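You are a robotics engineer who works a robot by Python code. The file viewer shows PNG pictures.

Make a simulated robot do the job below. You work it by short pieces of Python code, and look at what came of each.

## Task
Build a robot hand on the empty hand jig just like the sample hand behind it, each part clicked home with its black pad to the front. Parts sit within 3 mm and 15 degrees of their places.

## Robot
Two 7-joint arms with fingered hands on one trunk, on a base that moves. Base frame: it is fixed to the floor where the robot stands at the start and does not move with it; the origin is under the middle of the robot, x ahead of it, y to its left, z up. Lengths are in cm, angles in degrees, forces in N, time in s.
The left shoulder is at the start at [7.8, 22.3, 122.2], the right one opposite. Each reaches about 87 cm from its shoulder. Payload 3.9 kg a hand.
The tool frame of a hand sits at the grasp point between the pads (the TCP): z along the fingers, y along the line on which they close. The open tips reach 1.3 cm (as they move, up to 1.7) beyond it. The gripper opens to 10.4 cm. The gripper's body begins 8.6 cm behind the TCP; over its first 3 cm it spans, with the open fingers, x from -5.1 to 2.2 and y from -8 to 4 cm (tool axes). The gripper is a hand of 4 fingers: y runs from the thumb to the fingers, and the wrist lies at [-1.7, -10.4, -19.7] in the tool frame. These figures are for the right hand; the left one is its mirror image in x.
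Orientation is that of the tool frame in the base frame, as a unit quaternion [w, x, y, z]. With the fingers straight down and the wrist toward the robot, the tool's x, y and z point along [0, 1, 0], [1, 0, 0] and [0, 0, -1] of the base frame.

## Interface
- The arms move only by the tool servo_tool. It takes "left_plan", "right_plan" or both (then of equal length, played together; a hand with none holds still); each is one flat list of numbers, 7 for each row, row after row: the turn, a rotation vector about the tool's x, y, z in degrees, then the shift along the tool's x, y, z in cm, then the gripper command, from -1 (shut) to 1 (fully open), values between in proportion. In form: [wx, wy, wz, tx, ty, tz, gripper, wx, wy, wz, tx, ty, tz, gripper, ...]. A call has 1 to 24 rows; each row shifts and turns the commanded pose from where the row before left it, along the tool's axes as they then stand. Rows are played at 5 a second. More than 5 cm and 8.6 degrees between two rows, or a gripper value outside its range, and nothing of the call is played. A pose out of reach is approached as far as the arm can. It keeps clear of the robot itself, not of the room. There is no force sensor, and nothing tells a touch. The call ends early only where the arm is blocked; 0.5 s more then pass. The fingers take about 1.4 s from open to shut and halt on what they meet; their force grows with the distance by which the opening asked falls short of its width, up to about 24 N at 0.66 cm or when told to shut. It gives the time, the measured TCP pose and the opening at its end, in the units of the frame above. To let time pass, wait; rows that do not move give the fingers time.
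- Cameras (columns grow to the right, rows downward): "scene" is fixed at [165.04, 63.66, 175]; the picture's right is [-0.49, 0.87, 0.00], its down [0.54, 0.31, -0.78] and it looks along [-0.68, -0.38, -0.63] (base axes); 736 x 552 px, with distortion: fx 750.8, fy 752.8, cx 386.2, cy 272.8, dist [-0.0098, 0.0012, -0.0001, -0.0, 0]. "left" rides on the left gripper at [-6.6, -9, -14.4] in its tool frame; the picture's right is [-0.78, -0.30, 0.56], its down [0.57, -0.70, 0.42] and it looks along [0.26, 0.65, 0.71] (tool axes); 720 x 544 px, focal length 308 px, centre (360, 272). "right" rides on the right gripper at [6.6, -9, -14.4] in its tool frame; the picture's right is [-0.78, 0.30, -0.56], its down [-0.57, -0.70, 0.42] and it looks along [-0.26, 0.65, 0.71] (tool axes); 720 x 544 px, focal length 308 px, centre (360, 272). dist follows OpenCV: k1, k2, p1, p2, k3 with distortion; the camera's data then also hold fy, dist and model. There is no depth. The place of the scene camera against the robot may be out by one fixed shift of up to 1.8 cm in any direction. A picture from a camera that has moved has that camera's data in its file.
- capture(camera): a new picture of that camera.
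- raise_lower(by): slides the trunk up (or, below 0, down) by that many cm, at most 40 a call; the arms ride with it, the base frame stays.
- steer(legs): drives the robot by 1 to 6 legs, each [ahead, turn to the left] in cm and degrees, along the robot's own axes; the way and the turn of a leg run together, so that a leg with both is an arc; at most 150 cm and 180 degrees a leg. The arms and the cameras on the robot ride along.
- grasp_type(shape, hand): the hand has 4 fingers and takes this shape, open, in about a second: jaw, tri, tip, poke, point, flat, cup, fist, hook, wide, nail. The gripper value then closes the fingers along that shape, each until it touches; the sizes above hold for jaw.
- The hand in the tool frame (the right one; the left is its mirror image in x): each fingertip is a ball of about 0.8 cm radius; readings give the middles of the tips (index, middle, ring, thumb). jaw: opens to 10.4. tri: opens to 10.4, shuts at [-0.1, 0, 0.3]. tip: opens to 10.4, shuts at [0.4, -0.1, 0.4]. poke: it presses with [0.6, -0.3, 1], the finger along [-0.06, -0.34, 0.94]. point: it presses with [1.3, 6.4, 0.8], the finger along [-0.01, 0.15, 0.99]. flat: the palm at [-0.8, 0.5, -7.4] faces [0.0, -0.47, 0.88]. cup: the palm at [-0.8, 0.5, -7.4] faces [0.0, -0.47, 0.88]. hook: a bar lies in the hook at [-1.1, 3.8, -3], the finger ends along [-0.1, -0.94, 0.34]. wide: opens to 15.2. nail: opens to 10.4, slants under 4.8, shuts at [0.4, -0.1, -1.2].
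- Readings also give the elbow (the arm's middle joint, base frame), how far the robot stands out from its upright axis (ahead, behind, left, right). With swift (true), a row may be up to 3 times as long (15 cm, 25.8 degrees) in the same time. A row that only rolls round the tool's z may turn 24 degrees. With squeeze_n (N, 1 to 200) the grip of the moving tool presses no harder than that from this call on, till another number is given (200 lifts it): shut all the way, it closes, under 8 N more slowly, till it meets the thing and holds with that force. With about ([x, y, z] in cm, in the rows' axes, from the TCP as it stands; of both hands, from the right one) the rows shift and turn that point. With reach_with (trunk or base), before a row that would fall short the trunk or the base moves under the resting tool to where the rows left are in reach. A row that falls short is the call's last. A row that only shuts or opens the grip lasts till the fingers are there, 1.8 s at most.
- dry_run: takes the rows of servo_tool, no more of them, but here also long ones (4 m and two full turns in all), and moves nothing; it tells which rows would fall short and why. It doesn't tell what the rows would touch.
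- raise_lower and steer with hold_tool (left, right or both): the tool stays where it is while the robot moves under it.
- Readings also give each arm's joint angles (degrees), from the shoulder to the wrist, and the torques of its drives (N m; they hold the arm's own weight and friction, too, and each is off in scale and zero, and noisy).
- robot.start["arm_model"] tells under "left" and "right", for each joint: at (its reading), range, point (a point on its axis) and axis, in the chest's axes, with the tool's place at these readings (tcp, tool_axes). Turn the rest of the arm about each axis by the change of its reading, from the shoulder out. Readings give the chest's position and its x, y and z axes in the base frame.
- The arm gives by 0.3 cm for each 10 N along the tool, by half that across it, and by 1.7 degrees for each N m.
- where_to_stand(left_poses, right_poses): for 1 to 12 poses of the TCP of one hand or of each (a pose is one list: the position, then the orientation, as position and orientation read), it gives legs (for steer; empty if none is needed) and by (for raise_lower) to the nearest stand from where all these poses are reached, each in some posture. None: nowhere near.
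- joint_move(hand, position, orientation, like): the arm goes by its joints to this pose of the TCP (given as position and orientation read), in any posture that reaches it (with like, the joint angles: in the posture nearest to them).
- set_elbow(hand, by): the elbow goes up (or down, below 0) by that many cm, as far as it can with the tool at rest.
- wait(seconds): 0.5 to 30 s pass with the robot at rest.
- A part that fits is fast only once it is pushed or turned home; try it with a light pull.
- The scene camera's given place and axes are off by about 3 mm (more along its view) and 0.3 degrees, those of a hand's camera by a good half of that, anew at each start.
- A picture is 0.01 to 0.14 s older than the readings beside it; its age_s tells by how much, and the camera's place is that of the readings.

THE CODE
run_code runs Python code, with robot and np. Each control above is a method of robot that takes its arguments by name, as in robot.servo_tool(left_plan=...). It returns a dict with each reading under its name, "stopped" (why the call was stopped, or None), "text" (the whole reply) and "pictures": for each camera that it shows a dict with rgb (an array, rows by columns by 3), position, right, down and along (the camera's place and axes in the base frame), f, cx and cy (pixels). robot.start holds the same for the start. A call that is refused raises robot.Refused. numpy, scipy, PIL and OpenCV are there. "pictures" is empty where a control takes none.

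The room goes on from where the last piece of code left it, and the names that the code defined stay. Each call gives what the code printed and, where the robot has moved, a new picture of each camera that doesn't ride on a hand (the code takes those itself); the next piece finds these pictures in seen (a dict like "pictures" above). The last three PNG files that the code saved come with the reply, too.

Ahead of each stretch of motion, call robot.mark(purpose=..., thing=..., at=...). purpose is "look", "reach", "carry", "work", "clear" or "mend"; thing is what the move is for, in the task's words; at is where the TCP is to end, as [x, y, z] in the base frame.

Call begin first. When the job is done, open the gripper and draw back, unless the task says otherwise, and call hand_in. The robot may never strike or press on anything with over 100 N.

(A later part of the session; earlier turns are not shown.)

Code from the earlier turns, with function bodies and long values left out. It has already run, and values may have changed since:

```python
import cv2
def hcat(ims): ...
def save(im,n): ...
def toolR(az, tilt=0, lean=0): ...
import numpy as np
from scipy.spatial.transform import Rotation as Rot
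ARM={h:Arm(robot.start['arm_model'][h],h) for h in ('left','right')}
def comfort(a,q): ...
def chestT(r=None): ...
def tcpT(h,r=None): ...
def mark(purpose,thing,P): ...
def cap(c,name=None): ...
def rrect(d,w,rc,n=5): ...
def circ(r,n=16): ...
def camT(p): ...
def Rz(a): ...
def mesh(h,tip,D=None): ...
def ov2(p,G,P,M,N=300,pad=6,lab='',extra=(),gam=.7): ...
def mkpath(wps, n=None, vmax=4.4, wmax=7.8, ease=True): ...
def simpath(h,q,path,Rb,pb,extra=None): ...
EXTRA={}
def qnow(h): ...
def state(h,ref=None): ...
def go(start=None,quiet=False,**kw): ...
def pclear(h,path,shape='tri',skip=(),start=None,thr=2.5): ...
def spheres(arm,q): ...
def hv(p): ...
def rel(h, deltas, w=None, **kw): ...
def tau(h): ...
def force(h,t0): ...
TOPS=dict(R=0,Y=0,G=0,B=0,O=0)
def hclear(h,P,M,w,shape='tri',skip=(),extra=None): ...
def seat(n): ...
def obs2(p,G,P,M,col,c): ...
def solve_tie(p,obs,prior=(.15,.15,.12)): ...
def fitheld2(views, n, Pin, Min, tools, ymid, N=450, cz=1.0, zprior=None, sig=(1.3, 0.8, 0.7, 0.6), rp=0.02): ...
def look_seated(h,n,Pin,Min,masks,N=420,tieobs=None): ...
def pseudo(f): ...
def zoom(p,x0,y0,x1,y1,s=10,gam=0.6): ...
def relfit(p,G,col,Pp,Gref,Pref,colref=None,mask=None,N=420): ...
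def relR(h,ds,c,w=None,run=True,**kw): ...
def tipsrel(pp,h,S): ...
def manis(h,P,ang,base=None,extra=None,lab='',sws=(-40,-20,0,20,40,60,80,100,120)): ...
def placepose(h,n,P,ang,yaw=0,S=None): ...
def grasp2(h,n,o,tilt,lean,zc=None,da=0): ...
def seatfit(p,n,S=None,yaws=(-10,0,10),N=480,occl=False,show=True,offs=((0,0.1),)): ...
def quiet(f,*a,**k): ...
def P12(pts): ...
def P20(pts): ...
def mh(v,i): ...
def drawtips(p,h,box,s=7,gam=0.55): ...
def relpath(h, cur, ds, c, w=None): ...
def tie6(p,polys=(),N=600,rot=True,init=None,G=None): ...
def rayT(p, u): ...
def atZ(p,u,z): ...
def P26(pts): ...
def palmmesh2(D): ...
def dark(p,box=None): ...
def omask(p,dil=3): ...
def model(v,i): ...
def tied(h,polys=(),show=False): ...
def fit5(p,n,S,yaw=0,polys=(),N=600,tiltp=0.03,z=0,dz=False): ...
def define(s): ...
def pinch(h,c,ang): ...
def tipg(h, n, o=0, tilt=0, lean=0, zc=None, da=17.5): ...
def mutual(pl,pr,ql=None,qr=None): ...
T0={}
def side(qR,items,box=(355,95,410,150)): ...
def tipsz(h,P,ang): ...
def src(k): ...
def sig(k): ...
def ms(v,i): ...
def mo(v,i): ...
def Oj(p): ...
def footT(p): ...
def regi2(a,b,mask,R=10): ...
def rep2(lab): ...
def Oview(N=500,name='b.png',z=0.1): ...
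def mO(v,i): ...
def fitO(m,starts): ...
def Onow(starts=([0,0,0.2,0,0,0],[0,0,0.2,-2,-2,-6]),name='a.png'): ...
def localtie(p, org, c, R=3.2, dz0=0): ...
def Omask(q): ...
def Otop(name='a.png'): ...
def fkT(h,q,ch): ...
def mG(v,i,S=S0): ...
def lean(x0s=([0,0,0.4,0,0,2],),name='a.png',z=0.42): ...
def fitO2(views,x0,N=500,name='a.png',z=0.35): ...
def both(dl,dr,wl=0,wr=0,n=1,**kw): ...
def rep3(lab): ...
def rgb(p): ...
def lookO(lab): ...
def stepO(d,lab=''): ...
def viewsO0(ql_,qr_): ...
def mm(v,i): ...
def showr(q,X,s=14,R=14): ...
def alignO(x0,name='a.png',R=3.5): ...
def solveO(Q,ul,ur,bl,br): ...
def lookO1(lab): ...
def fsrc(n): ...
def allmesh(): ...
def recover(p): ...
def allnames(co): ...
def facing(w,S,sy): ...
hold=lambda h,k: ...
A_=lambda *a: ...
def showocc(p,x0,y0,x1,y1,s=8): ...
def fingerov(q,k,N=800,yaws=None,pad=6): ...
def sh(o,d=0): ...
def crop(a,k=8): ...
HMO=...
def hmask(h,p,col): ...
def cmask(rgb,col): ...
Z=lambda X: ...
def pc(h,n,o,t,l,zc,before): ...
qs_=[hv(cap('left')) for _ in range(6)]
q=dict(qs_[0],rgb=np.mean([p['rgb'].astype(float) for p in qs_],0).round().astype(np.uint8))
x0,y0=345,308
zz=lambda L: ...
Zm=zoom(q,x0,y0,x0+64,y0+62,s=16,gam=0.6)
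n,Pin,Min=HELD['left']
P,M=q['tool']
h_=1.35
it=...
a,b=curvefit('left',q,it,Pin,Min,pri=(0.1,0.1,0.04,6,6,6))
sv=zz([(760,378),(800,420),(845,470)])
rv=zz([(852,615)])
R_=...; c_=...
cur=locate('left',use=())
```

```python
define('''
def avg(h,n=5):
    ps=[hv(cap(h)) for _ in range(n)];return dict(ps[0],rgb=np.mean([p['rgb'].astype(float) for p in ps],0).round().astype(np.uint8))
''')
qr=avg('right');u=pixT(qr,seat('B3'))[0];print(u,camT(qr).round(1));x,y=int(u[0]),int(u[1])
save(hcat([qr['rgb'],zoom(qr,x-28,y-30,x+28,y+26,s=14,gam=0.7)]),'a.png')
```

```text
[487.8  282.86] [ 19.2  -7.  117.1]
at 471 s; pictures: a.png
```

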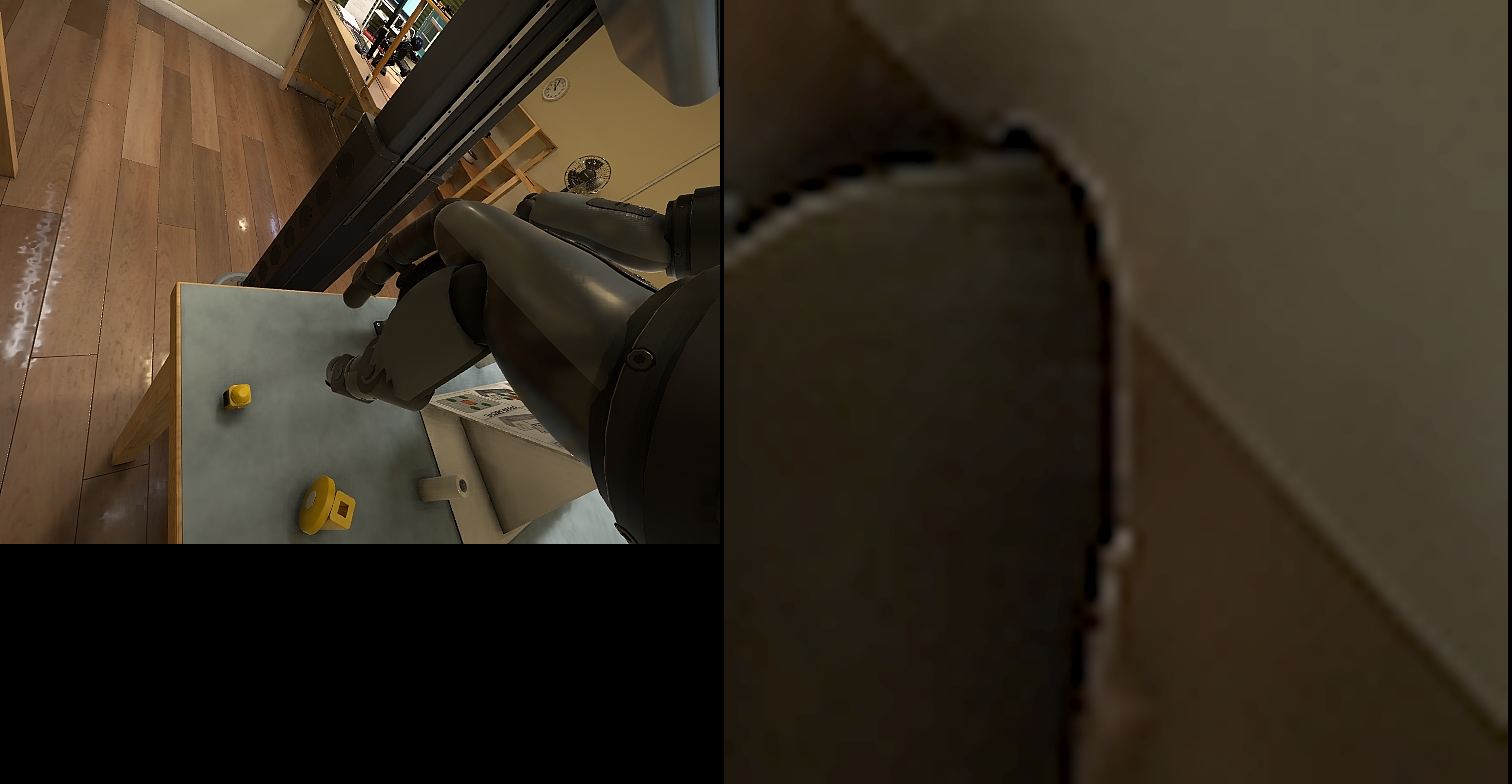

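```python
mark('mend',label('B3'),tcpT('left')[0]+[-0.2,-0.04,-0.15])
rel('left',[(-0.07,0.0,0.04),(-0.14,-0.02,0.04),(-0.2,-0.04,0.0)]);seam('left','B3','shift')
save(hcat(TILES[-3:]),'b.png')
cur=locate('left',use=())
```

```text
shift F [ 1.  -0.7 -3.1] tcp [-0.31 -0.14 -0.48] w 2.11 [-0.09, -1.62, 0.12]
tie [ 0.15 -0.03 -0.01] [ 0.1 -0.1 -0. ] sd [0.06 0.02 0.1 ] {'jbl': [0.1, -0.1], 'jbr': [-0.0, 0.1], 'O3': [-0.1, 0.2], 'R1': [-0.0, -0.3], 'Y2': [0.1, 1.2], 'G2': [-0.1, -0.5]} tool [  8.43  26.32 105.35]
 foot [ 0.03 -0.08  0.54] rot [-0.7 -2.1 -0.2]
at 472 s; pictures: scene, b.png, a.png
```

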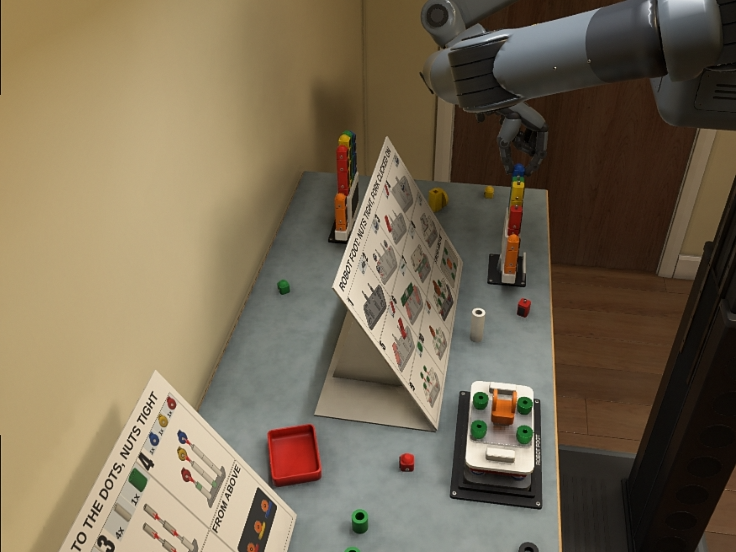

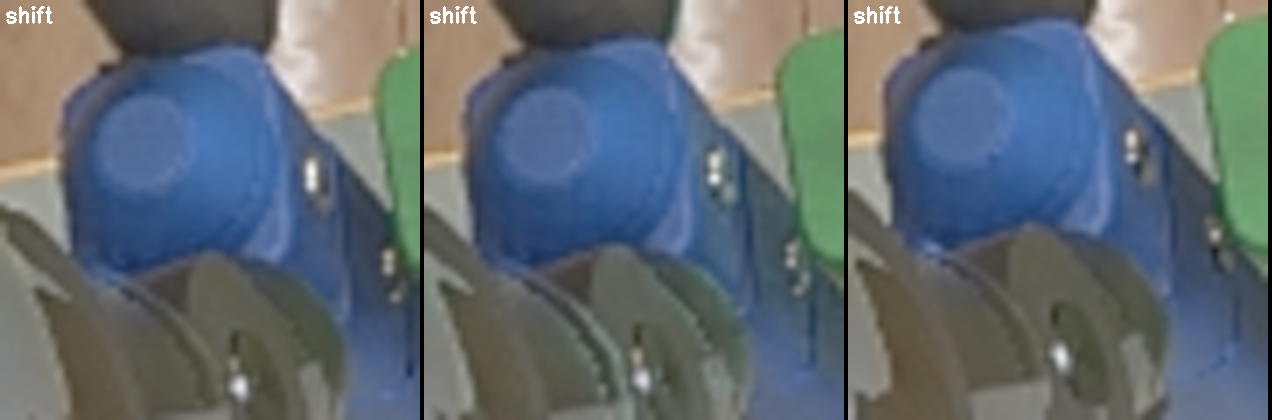

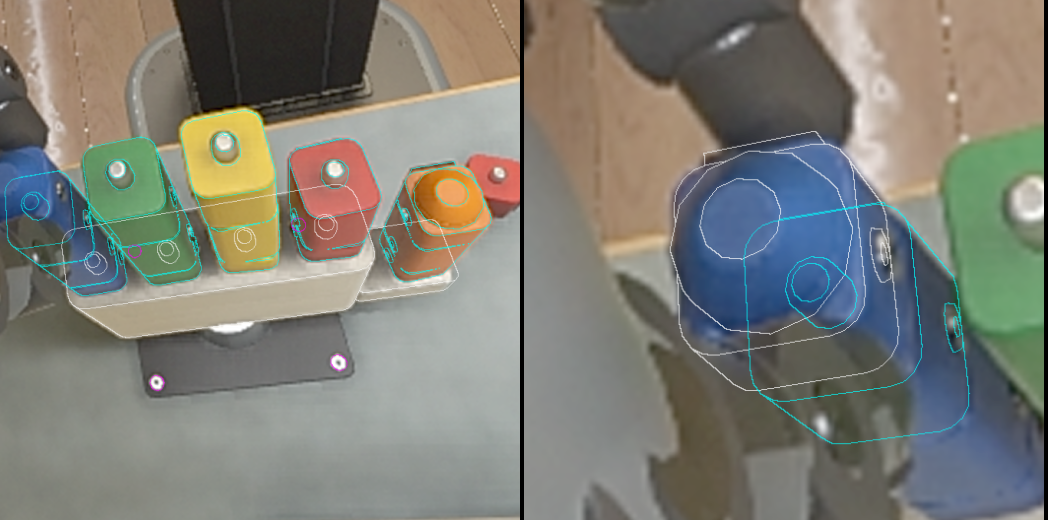

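```python
mark('mend',label('B3'),tcpT('left')[0]+[0,0,0.25])
rel('left',[(0.02,0.02,0.2),(0.05,0.04,0.36)]);seam('left','B3','up')
cur=locate('left',use=())
q=avg('left');x0,y0=345,308;save(zoom(q,x0,y0,x0+64,y0+62,s=16,gam=0.6),'c.png')
```

```text
up F [ 1.2 -0.1 -0.6] tcp [-0.21 -0.16 -0.21] w 2.02 [-0.01, -1.69, 0.22]
tie [ 0.06  0.04 -0.05] [ 0.1 -0.1 -0.1] sd [0.06 0.02 0.1 ] {'jbl': [0.1, -0.0], 'jbr': [-0.0, 0.1], 'O3': [-0.0, 0.2], 'R1': [-0.1, -0.4], 'Y2': [0.1, 1.1], 'G2': [-0.0, -0.5]} tool [  8.44  26.34 105.62]
 foot [ 0.04 -0.06  0.81] rot [-0.7 -2.1 -0.2]
at 473 s; pictures: scene, a.png, c.png
```

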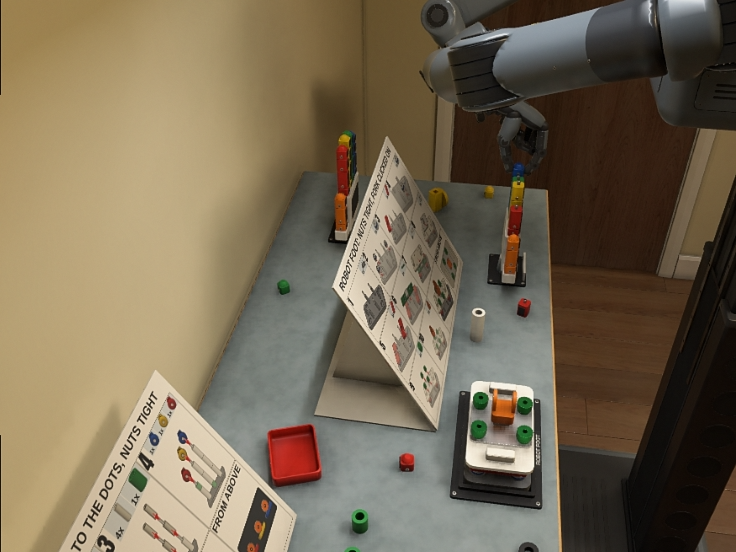

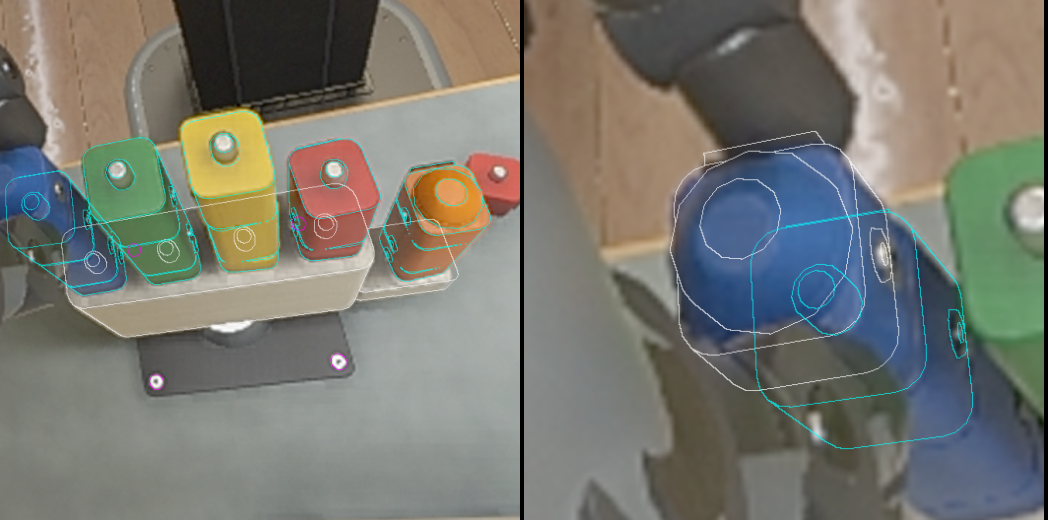

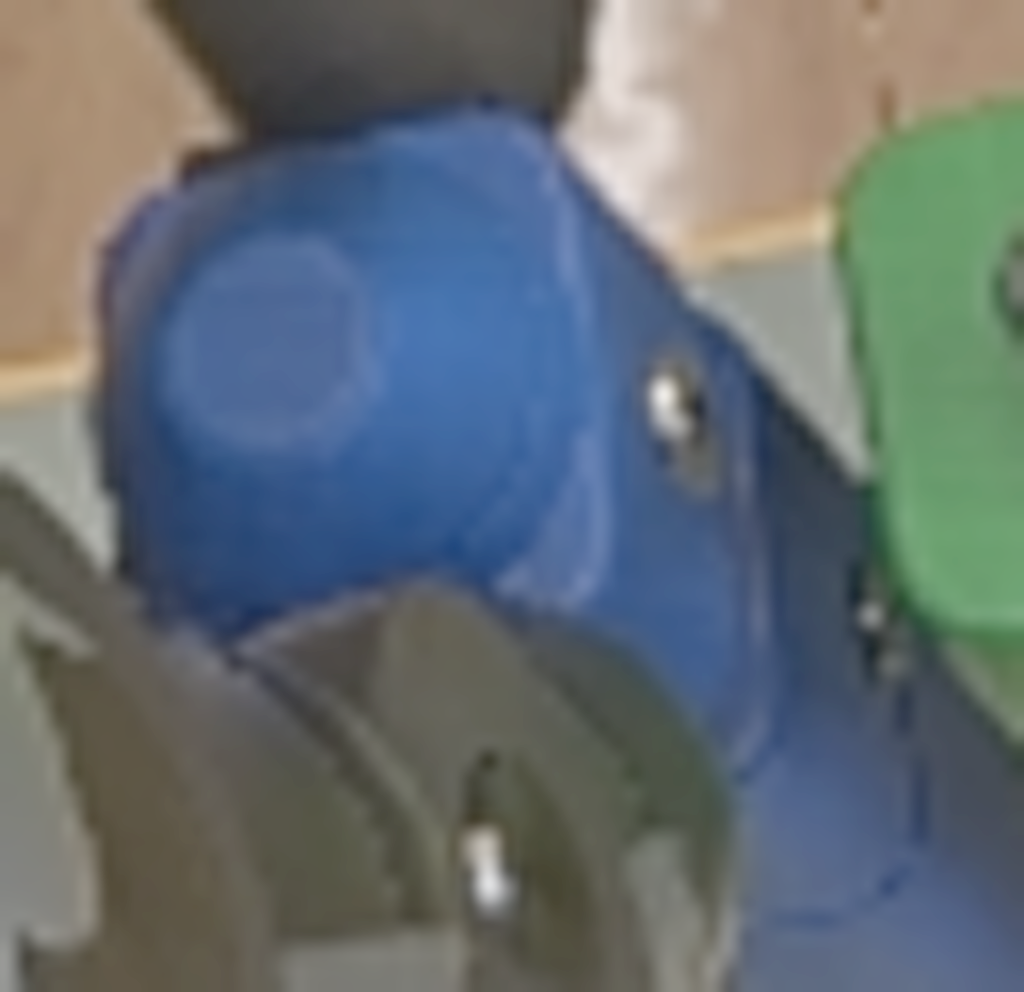

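```python
n,Pin,Min=HELD['left'];P,M=q['tool'];h_=1.35
sv=zz([(590,185),(630,235),(680,290)]);rv=zz([(686,422)])
it=[(circ(0.39,h_+0.73),zz([(280,230),(375,340),(340,420),(270,452),(195,420),(162,345),(200,260),(345,255)])),
(circ(0.87,h_),zz([(572,380),(548,260),(505,555),(560,470)])),
(rrect(h_-0.03),zz([(602,500),(592,390),(572,250),(540,165),(590,580)])),(rrect(h_-0.03,0.94,0.9),zz([(480,110),(410,120),(100,265),(120,222),(165,190),(118,540)])),
(silline(q,Pin,Min,h_,sv),sv),(rrect(0.04,0.95,0.91),zz([(728,600),(735,680)])),(nearpt(q,Pin,Min,[[0,0.97,0.58],[0,-0.97,0.58]],rv[0]),rv)]
a,b=curvefit('left',q,it,Pin,Min,pri=(0.2,0.2,0.06,6,6,6));inhand('left','B3',a,b,Pin,Min);print('rot',Rot.from_matrix(M@b@Rz(180).T).as_rotvec(degrees=True).round(1))
HELD['left']=('B3',a,b)
sv=zz([(775,388),(820,435),(860,480)]);rv=zz([(883,632)])
f,r,(c_,R_)=relfit('left',q,'B2',lambda A,B:[(rrect(2.19),zz([(742,430),(755,560),(765,680),(750,750)])),(silline(q,A,B,2.22,sv),sv),(rrect(0.0,0.94,0.9),zz([(905,710),(920,820),(890,885),(820,915)])),(nearpt(q,A,B,[[0,0.97,0.6],[0,-0.97,0.6]],rv[0]),rv)],0.8)
save(ov2(bare(q),mesh(1.35,True),P+M@a,M@b,N=900,pad=20,gam=0.6,extra=[(mesh(2.22),c_,R_,(0,255,255))]),'a.png')
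cur=locate('left',use=(),name='c.png');k=scenecheck('left',cur,refs=('R','Y'),apply=False)
```

```text
curvefit d [-0.13 -0.01  0.05] [-3.3  0.2  0.9] sd [0.03 0.02 0.05 0.7  0.77 1.13] rms px 0.57
 in hand: shift [-0.04 -0.15 -0.03] turn [-3.3  0.2  0.9] tips in part [[1.57, -0.03, 0.95], [-1.6, -0.18, 1.04]]
rot [ 2.5 -2.2  0.8]
curvefit d [-0.03  0.07  0.06] [-0.8  0.1  0.4] sd [0.06 0.05 0.21 0.49 0.61 1.15] rms px 0.21
foot against the top [0.08 0.04 0.86] | at z [(0.7, [0.03, -0.0]), (0.8, [0.06, 0.02]), (0.9, [0.09, 0.05])]
tie [ 0.06  0.04 -0.05] [ 0.1 -0.1 -0.1] sd [0.06 0.02 0.1 ] {'jbl': [0.1, -0.0], 'jbr': [-0.0, 0.1], 'O3': [-0.0, 0.2], 'R1': [-0.1, -0.4], 'Y2': [0.1, 1.0], 'G2': [-0.1, -0.5]} tool [  8.44  26.34 105.63]
 foot [0.17 0.01 0.86] rot [ 2.6 -2.3  0.8]
scene ties [[-0.09, -0.19], [-0.08, -0.09]] part [ 0.05 -0.14] -> along ray 0.21 [-0.06 -0.05 -0.19] left over [-0.01 -0.01]
at 473 s; pictures: a.png, c.png, b.png
```

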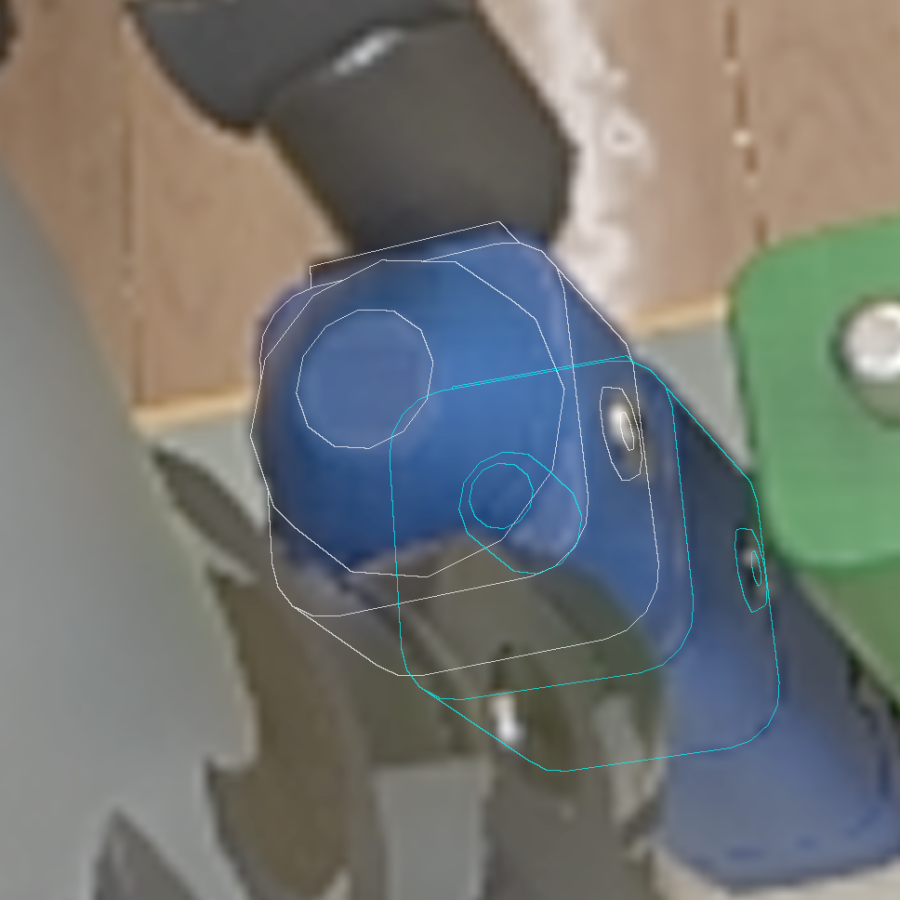

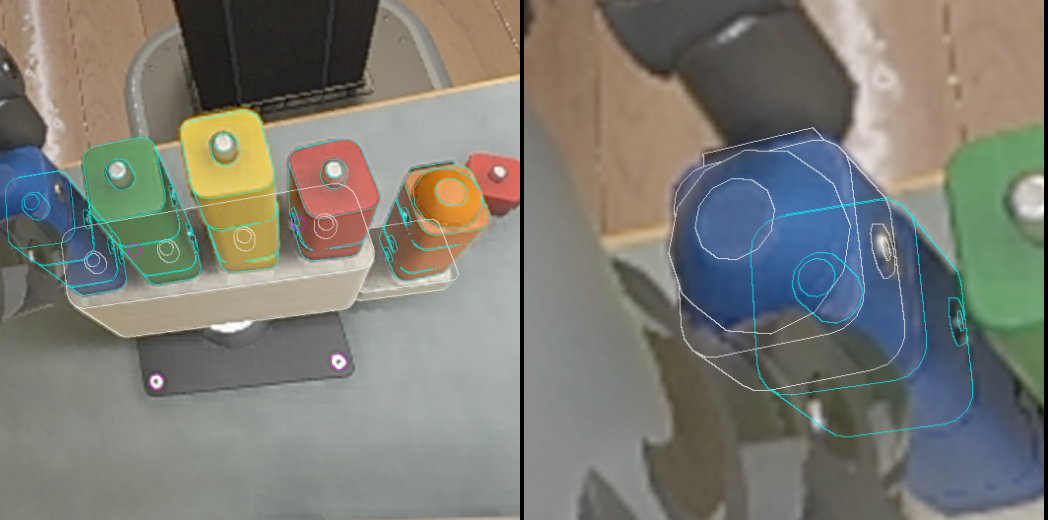

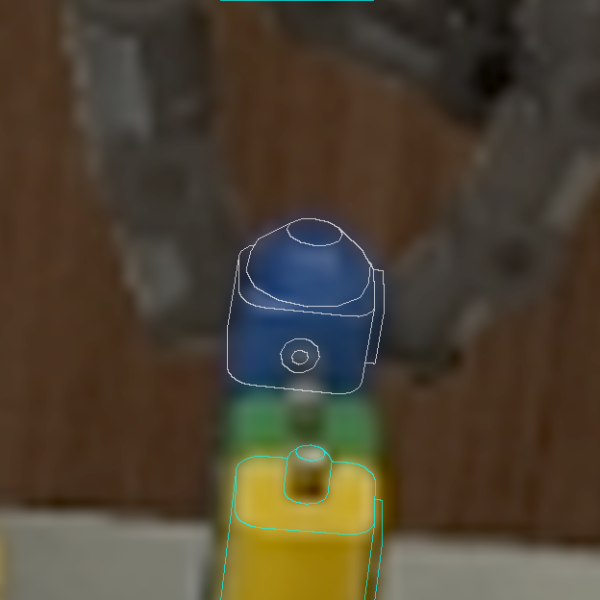

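```python
T0['left']=tau('left');PZ['left']=tcpT('left')[0];TILES.clear()
mark('mend',label('B3'),tcpT('left')[0]+[0.08,0,-0.42])
rel('left',[(0.08,0.0,0.0),(0.08,0.0,-0.14),(0.08,0.0,-0.3),(0.08,0.0,-0.42)]);seam('left','B3','enter')
cur=locate('left',use=())
q=avg('left');save(zoom(q,x0,y0,x0+64,y0+62,s=16,gam=0.6),'c.png')
```

```text
enter F [ 0.6 -1.  -5.1] tcp [ 0.19  0.12 -0.38] w 2.0 [-0.01, -1.61, 0.22]
tie [-0.03 -0.01 -0.01] [ 0.  -0.2 -0. ] sd [0.05 0.02 0.1 ] {'jbl': [-0.1, 0.1], 'jbr': [0.1, 0.0], 'O3': [0.0, 0.0], 'R1': [-0.1, -0.4], 'Y2': [0.1, 1.1], 'G2': [-0.1, -0.4]} tool [  8.46  26.38 105.31]
 foot [0.19 0.05 0.55] rot [ 2.5 -2.3  0.7]
at 474 s; pictures: scene, a.png, c.png
```

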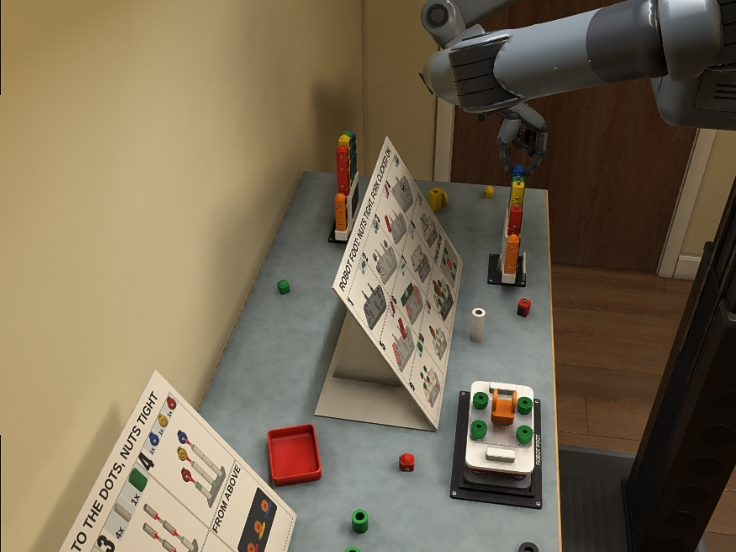

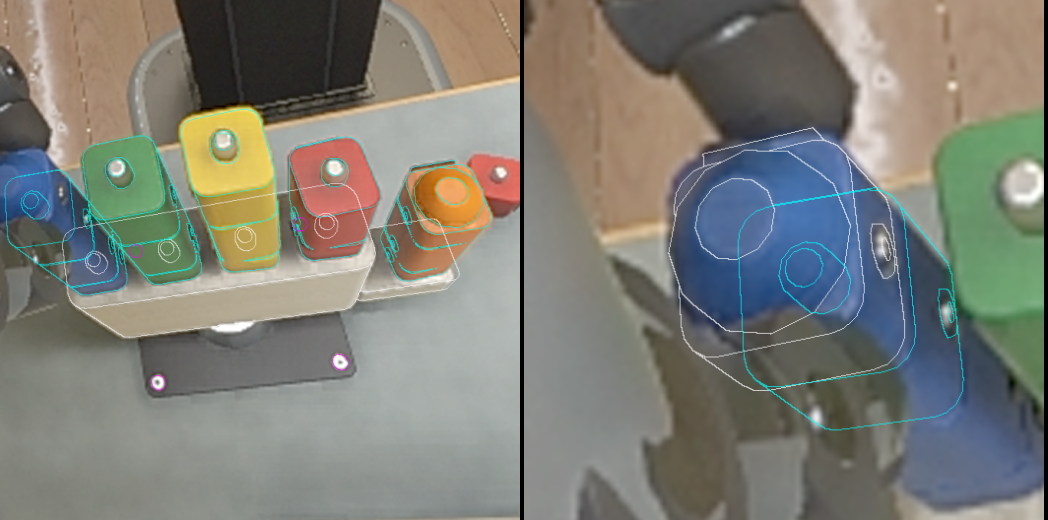

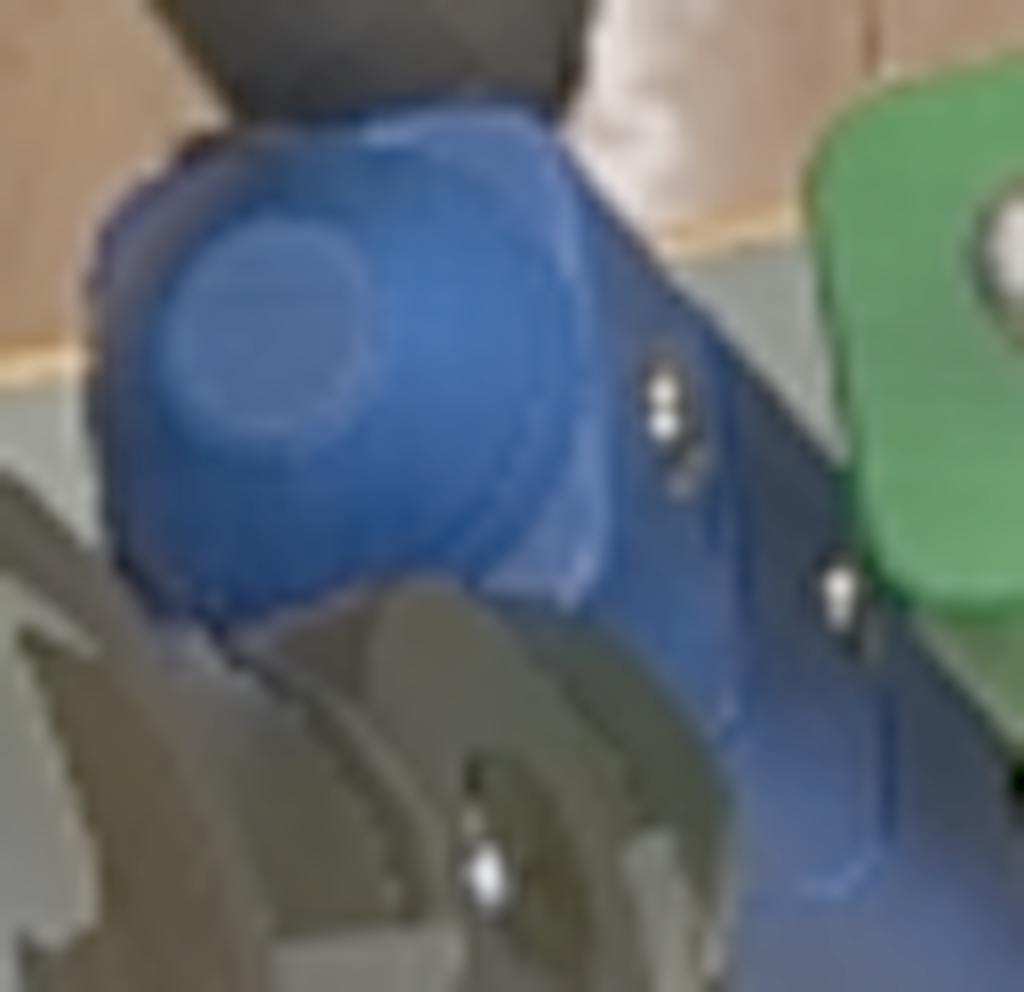

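```python
poly=np.array([(335,300),(378,228),(430,195),(472,190),(525,203),(565,226),(662,280),(720,258),(720,544),(610,544),(580,470),(485,375),(420,420),(315,392)],np.float32)
qr=hv(cap('right'));P0,M0=qr['tool'];Cc=M0.T@(camT(qr)-P0);Ac=M0.T@axesT(qr);tg=seat('B3')+[0,-0.9,0.3];res=[]
s0=state('right',-215);Rb,pb=chestT()
for dx in (-8,-4,0,4,8):
  for dy in (0,4,8):
    for dz in (-12,-9,-6,-3,0):
      for da in (-45,-30,-15,0,15,30):
       for t in (-8,5,15):
        P=s0[0]+[dx,dy,dz];M=toolR(s0[1][0]+da,t,0);c=P+M@Cc;Y=(tg-c)@(M@Ac);u=(360+308*Y[0]/Y[2],272+308*Y[1]/Y[2])
        if Y[2]<5 or not(15<u[0]<705 and 15<u[1]<530) or cv2.pointPolygonTest(poly,u,True)>-12: continue
        d=tg-c;el=np.degrees(np.arctan2(-d[2],np.hypot(*d[:2])));cost=np.linalg.norm([dx,dy,dz])/4+abs(da)/8+abs(t+8)/8+Y[2]/3+abs(el)/8
        res.append((round(cost,1),dx,dy,dz,da,t,np.round(u),round(Y[2],1),round(el)))
res.sort(key=lambda r:r[0]);n_=0
for r in res:
    P=s0[0]+r[1:4];ang=np.array([s0[1][0]+r[4],r[5],0.]);p=mkpath([s0,(P,ang,3.3)]);qs,es,D=simpath('right',qnow('right'),p,Rb,pb,EXTRA)
    Cl,rl=spheres(ARM['left'],qnow('left')[None]);Cr,rr=spheres(ARM['right'],qs);dm=(np.linalg.norm(Cl[:,:,None]-Cr[:,None],axis=-1)-rl[:,None]-rr[None]).min()
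    print(r,'apart',dm.round(1),'cf',comfort(ARM['right'],qs).min().round(0),pclear('right',p,'tip'));n_+=1
    if n_>11: break
```

```text
(np.float64(10.7), -4, 8, -12, 0, -8, array([610., 231.]), np.float64(19.8), 3) apart 7.8 cf 21.0 {}
(np.float64(11.1), -4, 4, -12, 0, -8, array([623., 242.]), np.float64(22.4), 3) apart 9.2 cf 21.0 {}
(np.float64(11.1), 0, 8, -12, 0, -8, array([574., 186.]), np.float64(21.6), 3) apart 8.8 cf 20.0 {}
(np.float64(11.5), 0, 4, -12, 0, -8, array([590., 201.]), np.float64(24.2), 2) apart 9.7 cf 20.0 {}
(np.float64(11.8), -4, 0, -12, 0, -8, array([633., 250.]), np.float64(25.0), 2) apart 10.0 cf 21.0 {}
(np.float64(11.9), 4, 8, -12, 0, -8, array([543., 148.]), np.float64(23.4), 3) apart 9.4 cf 20.0 {'tubes': 1.29}
(np.float64(12.0), -4, 8, -12, 0, 5, array([664., 242.]), np.float64(16.6), 8) apart 7.3 cf 23.0 {}
(np.float64(12.1), -4, 4, -12, 0, 5, array([683., 249.]), np.float64(18.9), 7) apart 8.6 cf 22.0 {}
(np.float64(12.2), 0, 0, -12, 0, -8, array([602., 212.]), np.float64(26.8), 2) apart 10.4 cf 20.0 {}
(np.float64(12.2), 0, 8, -12, 0, 5, array([631., 180.]), np.float64(17.9), 8) apart 8.3 cf 22.0 {}
(np.float64(12.3), 4, 4, -12, 0, -8, array([561., 165.]), np.float64(26.0), 2) apart 9.9 cf 19.0 {'tubes': 1.29}
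(np.float64(12.4), 0, 4, -12, 0, 5, array([652., 193.]), np.float64(20.1), 7) apart 9.5 cf 23.0 {}
at 474 s; pictures: none, as the robot has not moved
```

```python
goal=s0[0]+[-3,8,-12];p=mkpath([s0,(goal,s0[1],3.3)])
print(pclear('right',p,'tip'),{k:round(float(v),1) for k,v in hclear('right',goal,toolR(*s0[1]),3.3,'tip').items() if v<8})
mark('look',label('B3'),goal);go(right=p)
qr=avg('right');u=pixT(qr,seat('B3'))[0];print(u,camT(qr).round(1));x,y=int(u[0]),int(u[1])
save(hcat([qr['rgb'],zoom(qr,x-40,y-40,x+40,y+40,s=11,gam=0.6)]),'a.png');print(force('left',T0['left']))
```

```text
{} {'table': 5.5, 'tubes': 7.5, 'loose': 7.0, 'built': 7.4}
right P[11.15 12.98 91.89] ang[144.8  -8.1  -0.2] w3.0 sw87 q[ 18.  56. -55.  71. -81.  84.  38.] zc145.9 {} err[ 0.22 -0.15 -0.14] [0. 0. 0.]
[599.69 221.45] [ 16.4   1.  105. ]
[ 0.42 -0.77 -4.45]
at 476 s; pictures: scene, a.png
```

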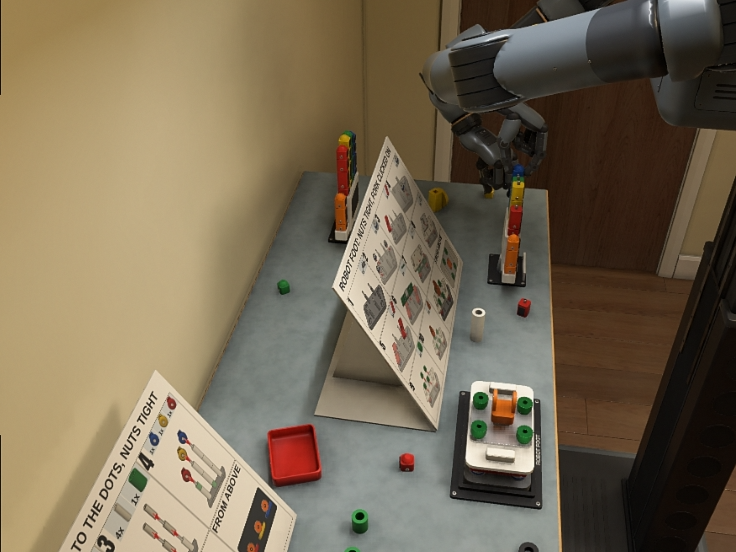

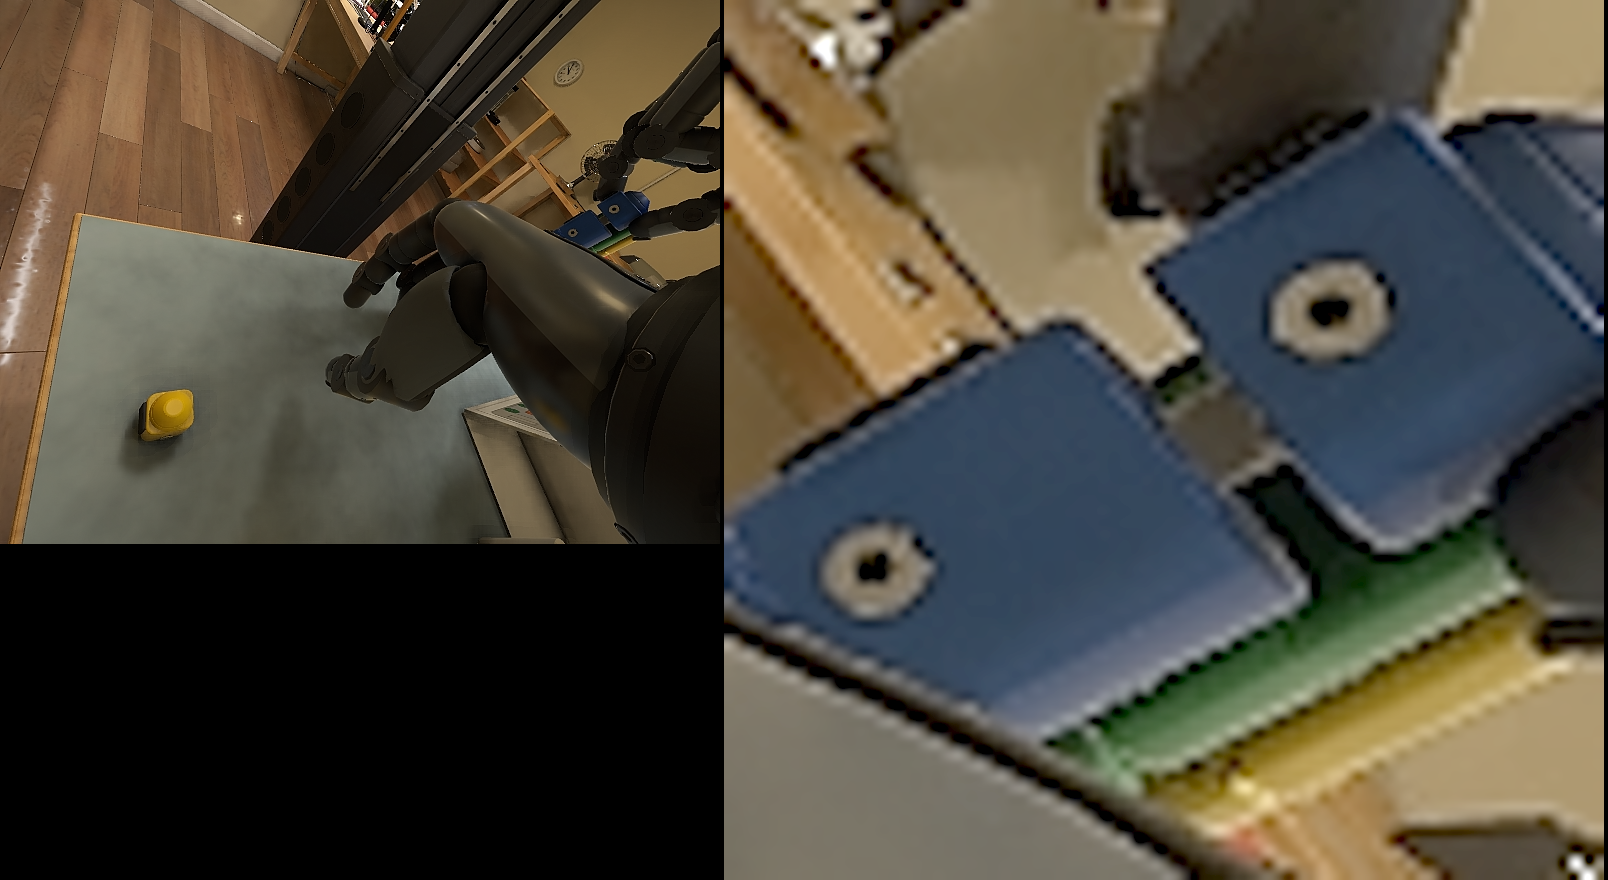

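```python
define('''
def upright(q,X,half=3.0,k=150,gam=0.6):
    # the picture as seen straight at X with z up; k px per cm at X
    c=camT(q);d=X-c;d/=np.linalg.norm(d);e1=np.cross(d,[0,0,1.]);e1/=np.linalg.norm(e1);e2=np.cross(d,e1);hw,hh=half if hasattr(half,'__len__') else (half,half)
    gx,gy=np.meshgrid(np.arange(-hw*k,hw*k)/k,np.arange(-hh*k,hh*k)/k);U=pixT(q,(X+gx[...,None]*e1+gy[...,None]*e2).reshape(-1,3)).reshape(*gx.shape,2).astype(np.float32)
    im=cv2.remap(q['rgb'],U[...,0],U[...,1],cv2.INTER_CUBIC);return (255*(im/255.)**gam).astype(np.uint8)
''')
im=upright(qr,seat('B3')+[0,0,0.2],half=(3,3),k=160);save(im,'a.png')
```

```text
at 476 s; pictures: a.png
```

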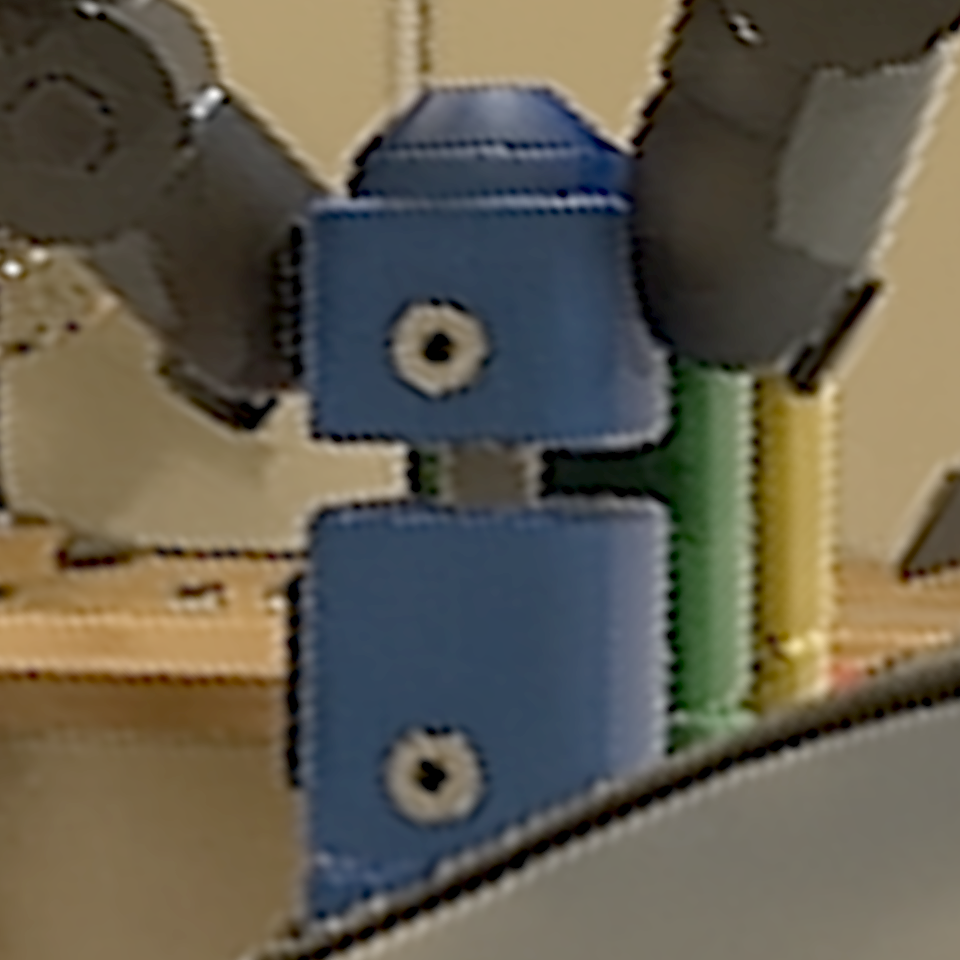

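```python
S3=seat('B3');side=lambda:upright(avg('right',3),S3+[0,0,0.4],half=(1.7,2.0),k=130)
ims=[side()];mark('work',label('B3'),tcpT('left')[0]-[0,0,0.4])
rel('left',[(0,0,-0.1),(0,0,-0.2)]);seam('left','B3','press');ims.append(side())
save(hcat(ims),'a.png')
```

```text
press F [ 0.3 -0.7 -6.1] tcp [ 0.    0.14 -0.57] w 2.0 [-0.08, -1.65, 0.16]
at 477 s; pictures: scene, a.png
```

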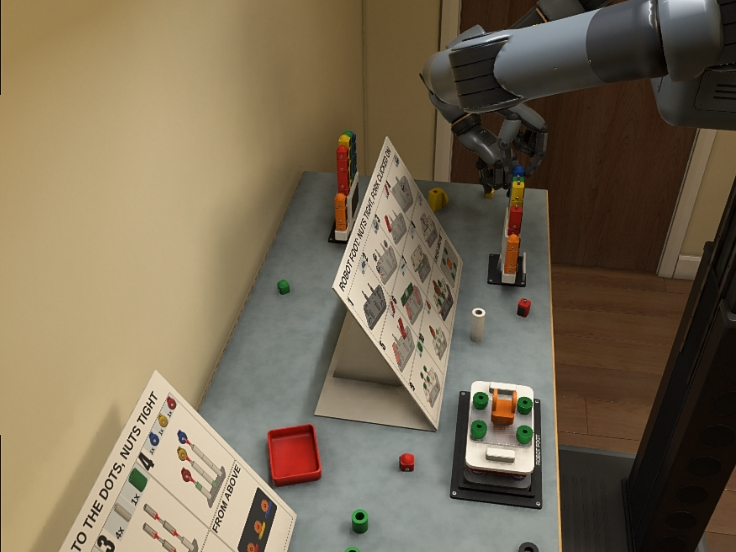

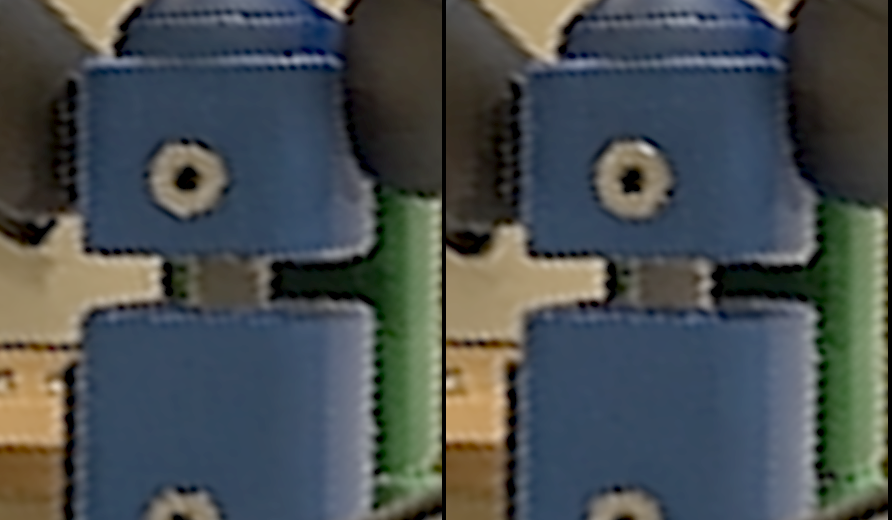

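```python
rel('left',[(0,0.07,0.0),(0,0.08,-0.1),(0,0.08,-0.2)]);seam('left','B3','press');ims.append(side())
q=avg('left');save(hcat(ims[-2:]+[zoom(q,x0,y0,x0+64,y0+62,s=9,gam=0.6)]),'a.png')
```

```text
press F [-0.1 -0.6 -7.2] tcp [ 0.15  0.08 -0.57] w 2.0 [-0.08, -1.65, 0.16]
at 478 s; pictures: scene, a.png
```

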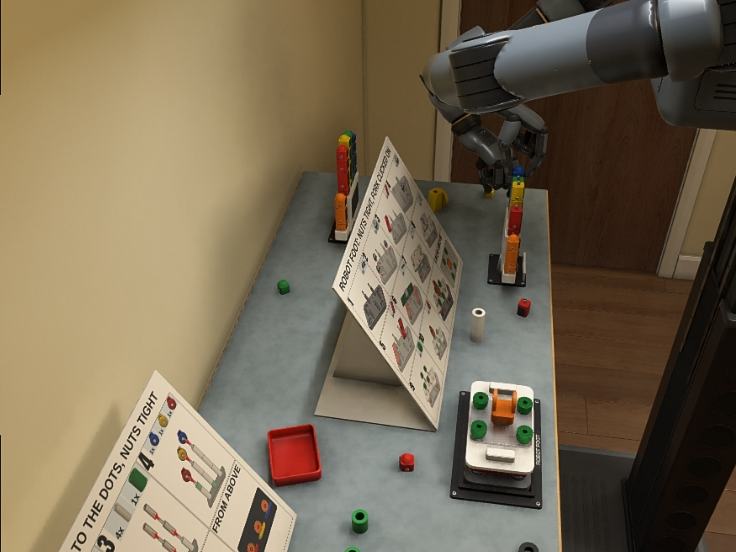

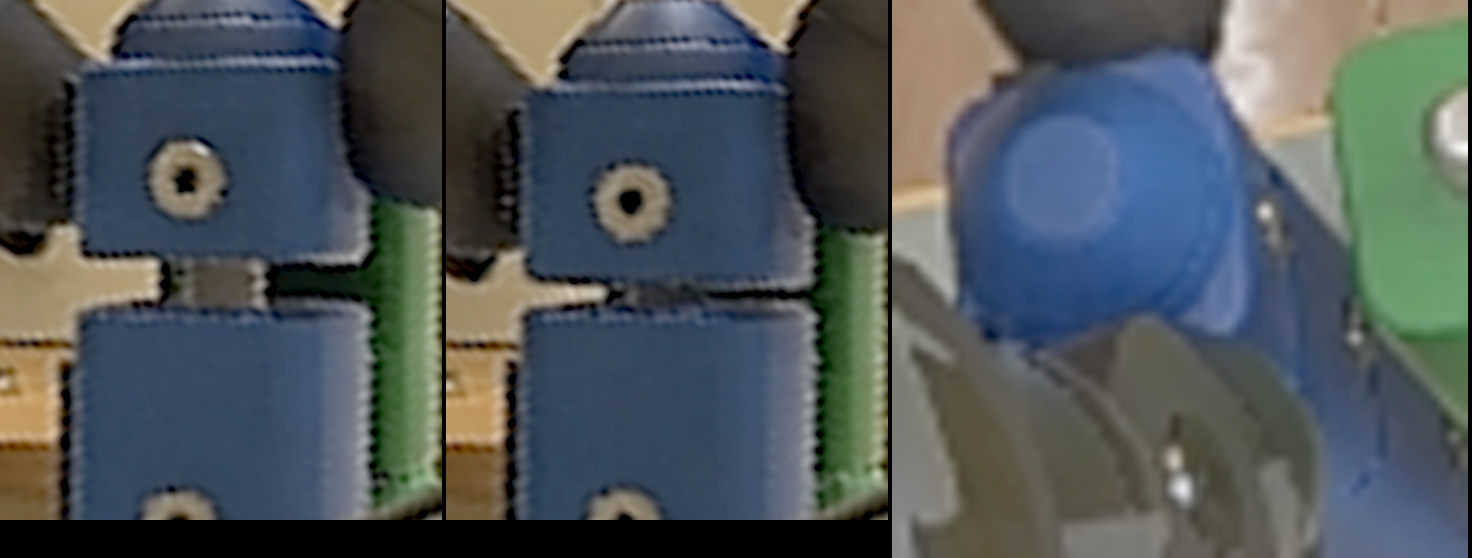

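```python
rel('left',[(0,0,-0.15),(0,0,-0.3)]);seam('left','B3','press');ims.append(side())
if force('left',T0['left'])[2]>-9.5:
    rel('left',[(0,0,-0.13)]);seam('left','B3','more');ims.append(side())
q=avg('left');save(hcat(ims[-2:]+[zoom(q,x0,y0,x0+64,y0+62,s=9,gam=0.6)]),'a.png')
```

```text
press F [ -1.    0.2 -11.3] tcp [ 0.05  0.21 -0.89] w 2.0 [-0.08, -1.65, 0.16]
at 478 s; pictures: scene, a.png
```

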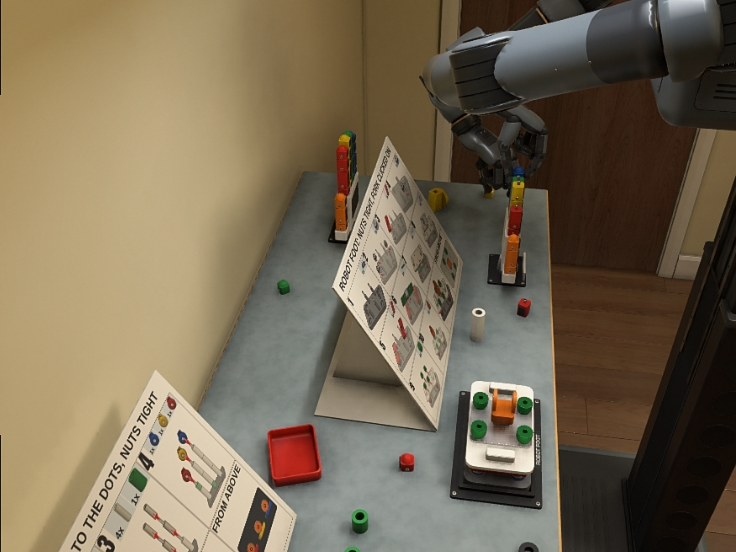

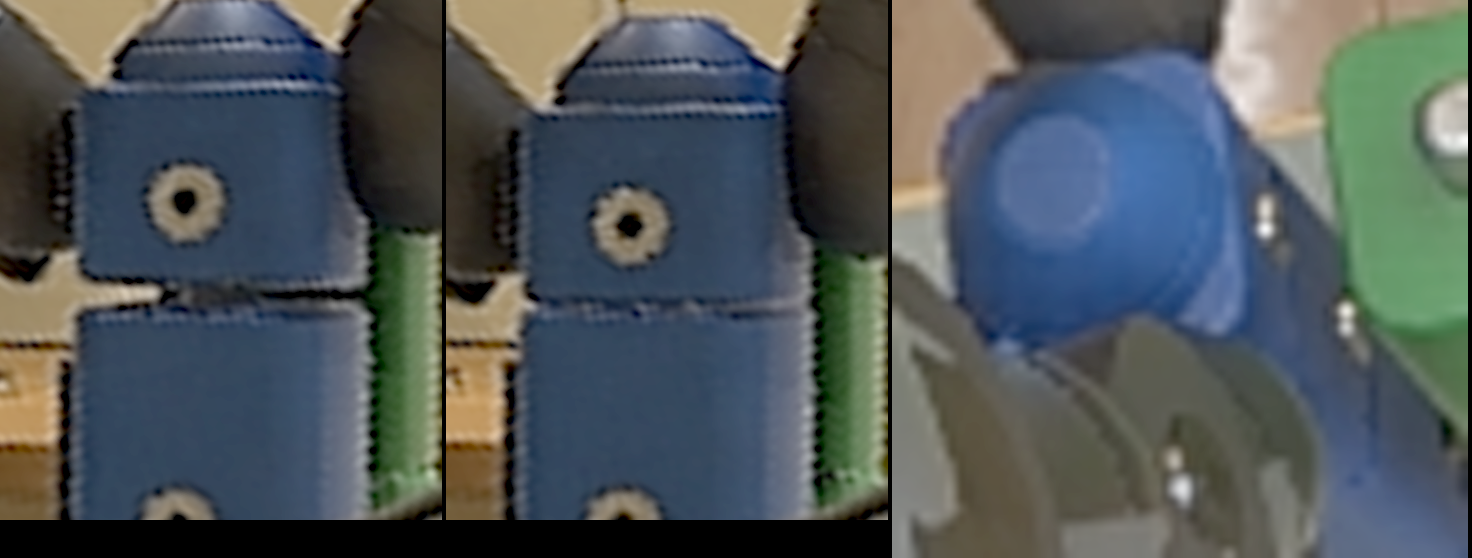

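```python
side=lambda:upright(avg('right',4),S3+[0,0,0.0],half=(1.6,2.4),k=130)
ims=[side()]
rel('left',[(0,0,-0.12)]);seam('left','B3','more');ims.append(side())
letgo('left',0.0);ims.append(side());HMO.pop('left',None)
save(hcat(ims),'a.png');print(TOPS)
```

```text
more F [ -1.   -0.4 -11.8] tcp [ 0.01  0.04 -0.86] w 2.04 [-0.08, -1.65, 0.16]
open F [-2.4  0.6 -0.8] tcp [ 0.27  0.08 -1.11] w 3.21 [-0.01, -2.59, 0.3]
{'R': 5.4, 'Y': 8.700000000000001, 'G': 8.35, 'B': 8.52, 'O': 7.1}
at 480 s; pictures: scene, a.png
```

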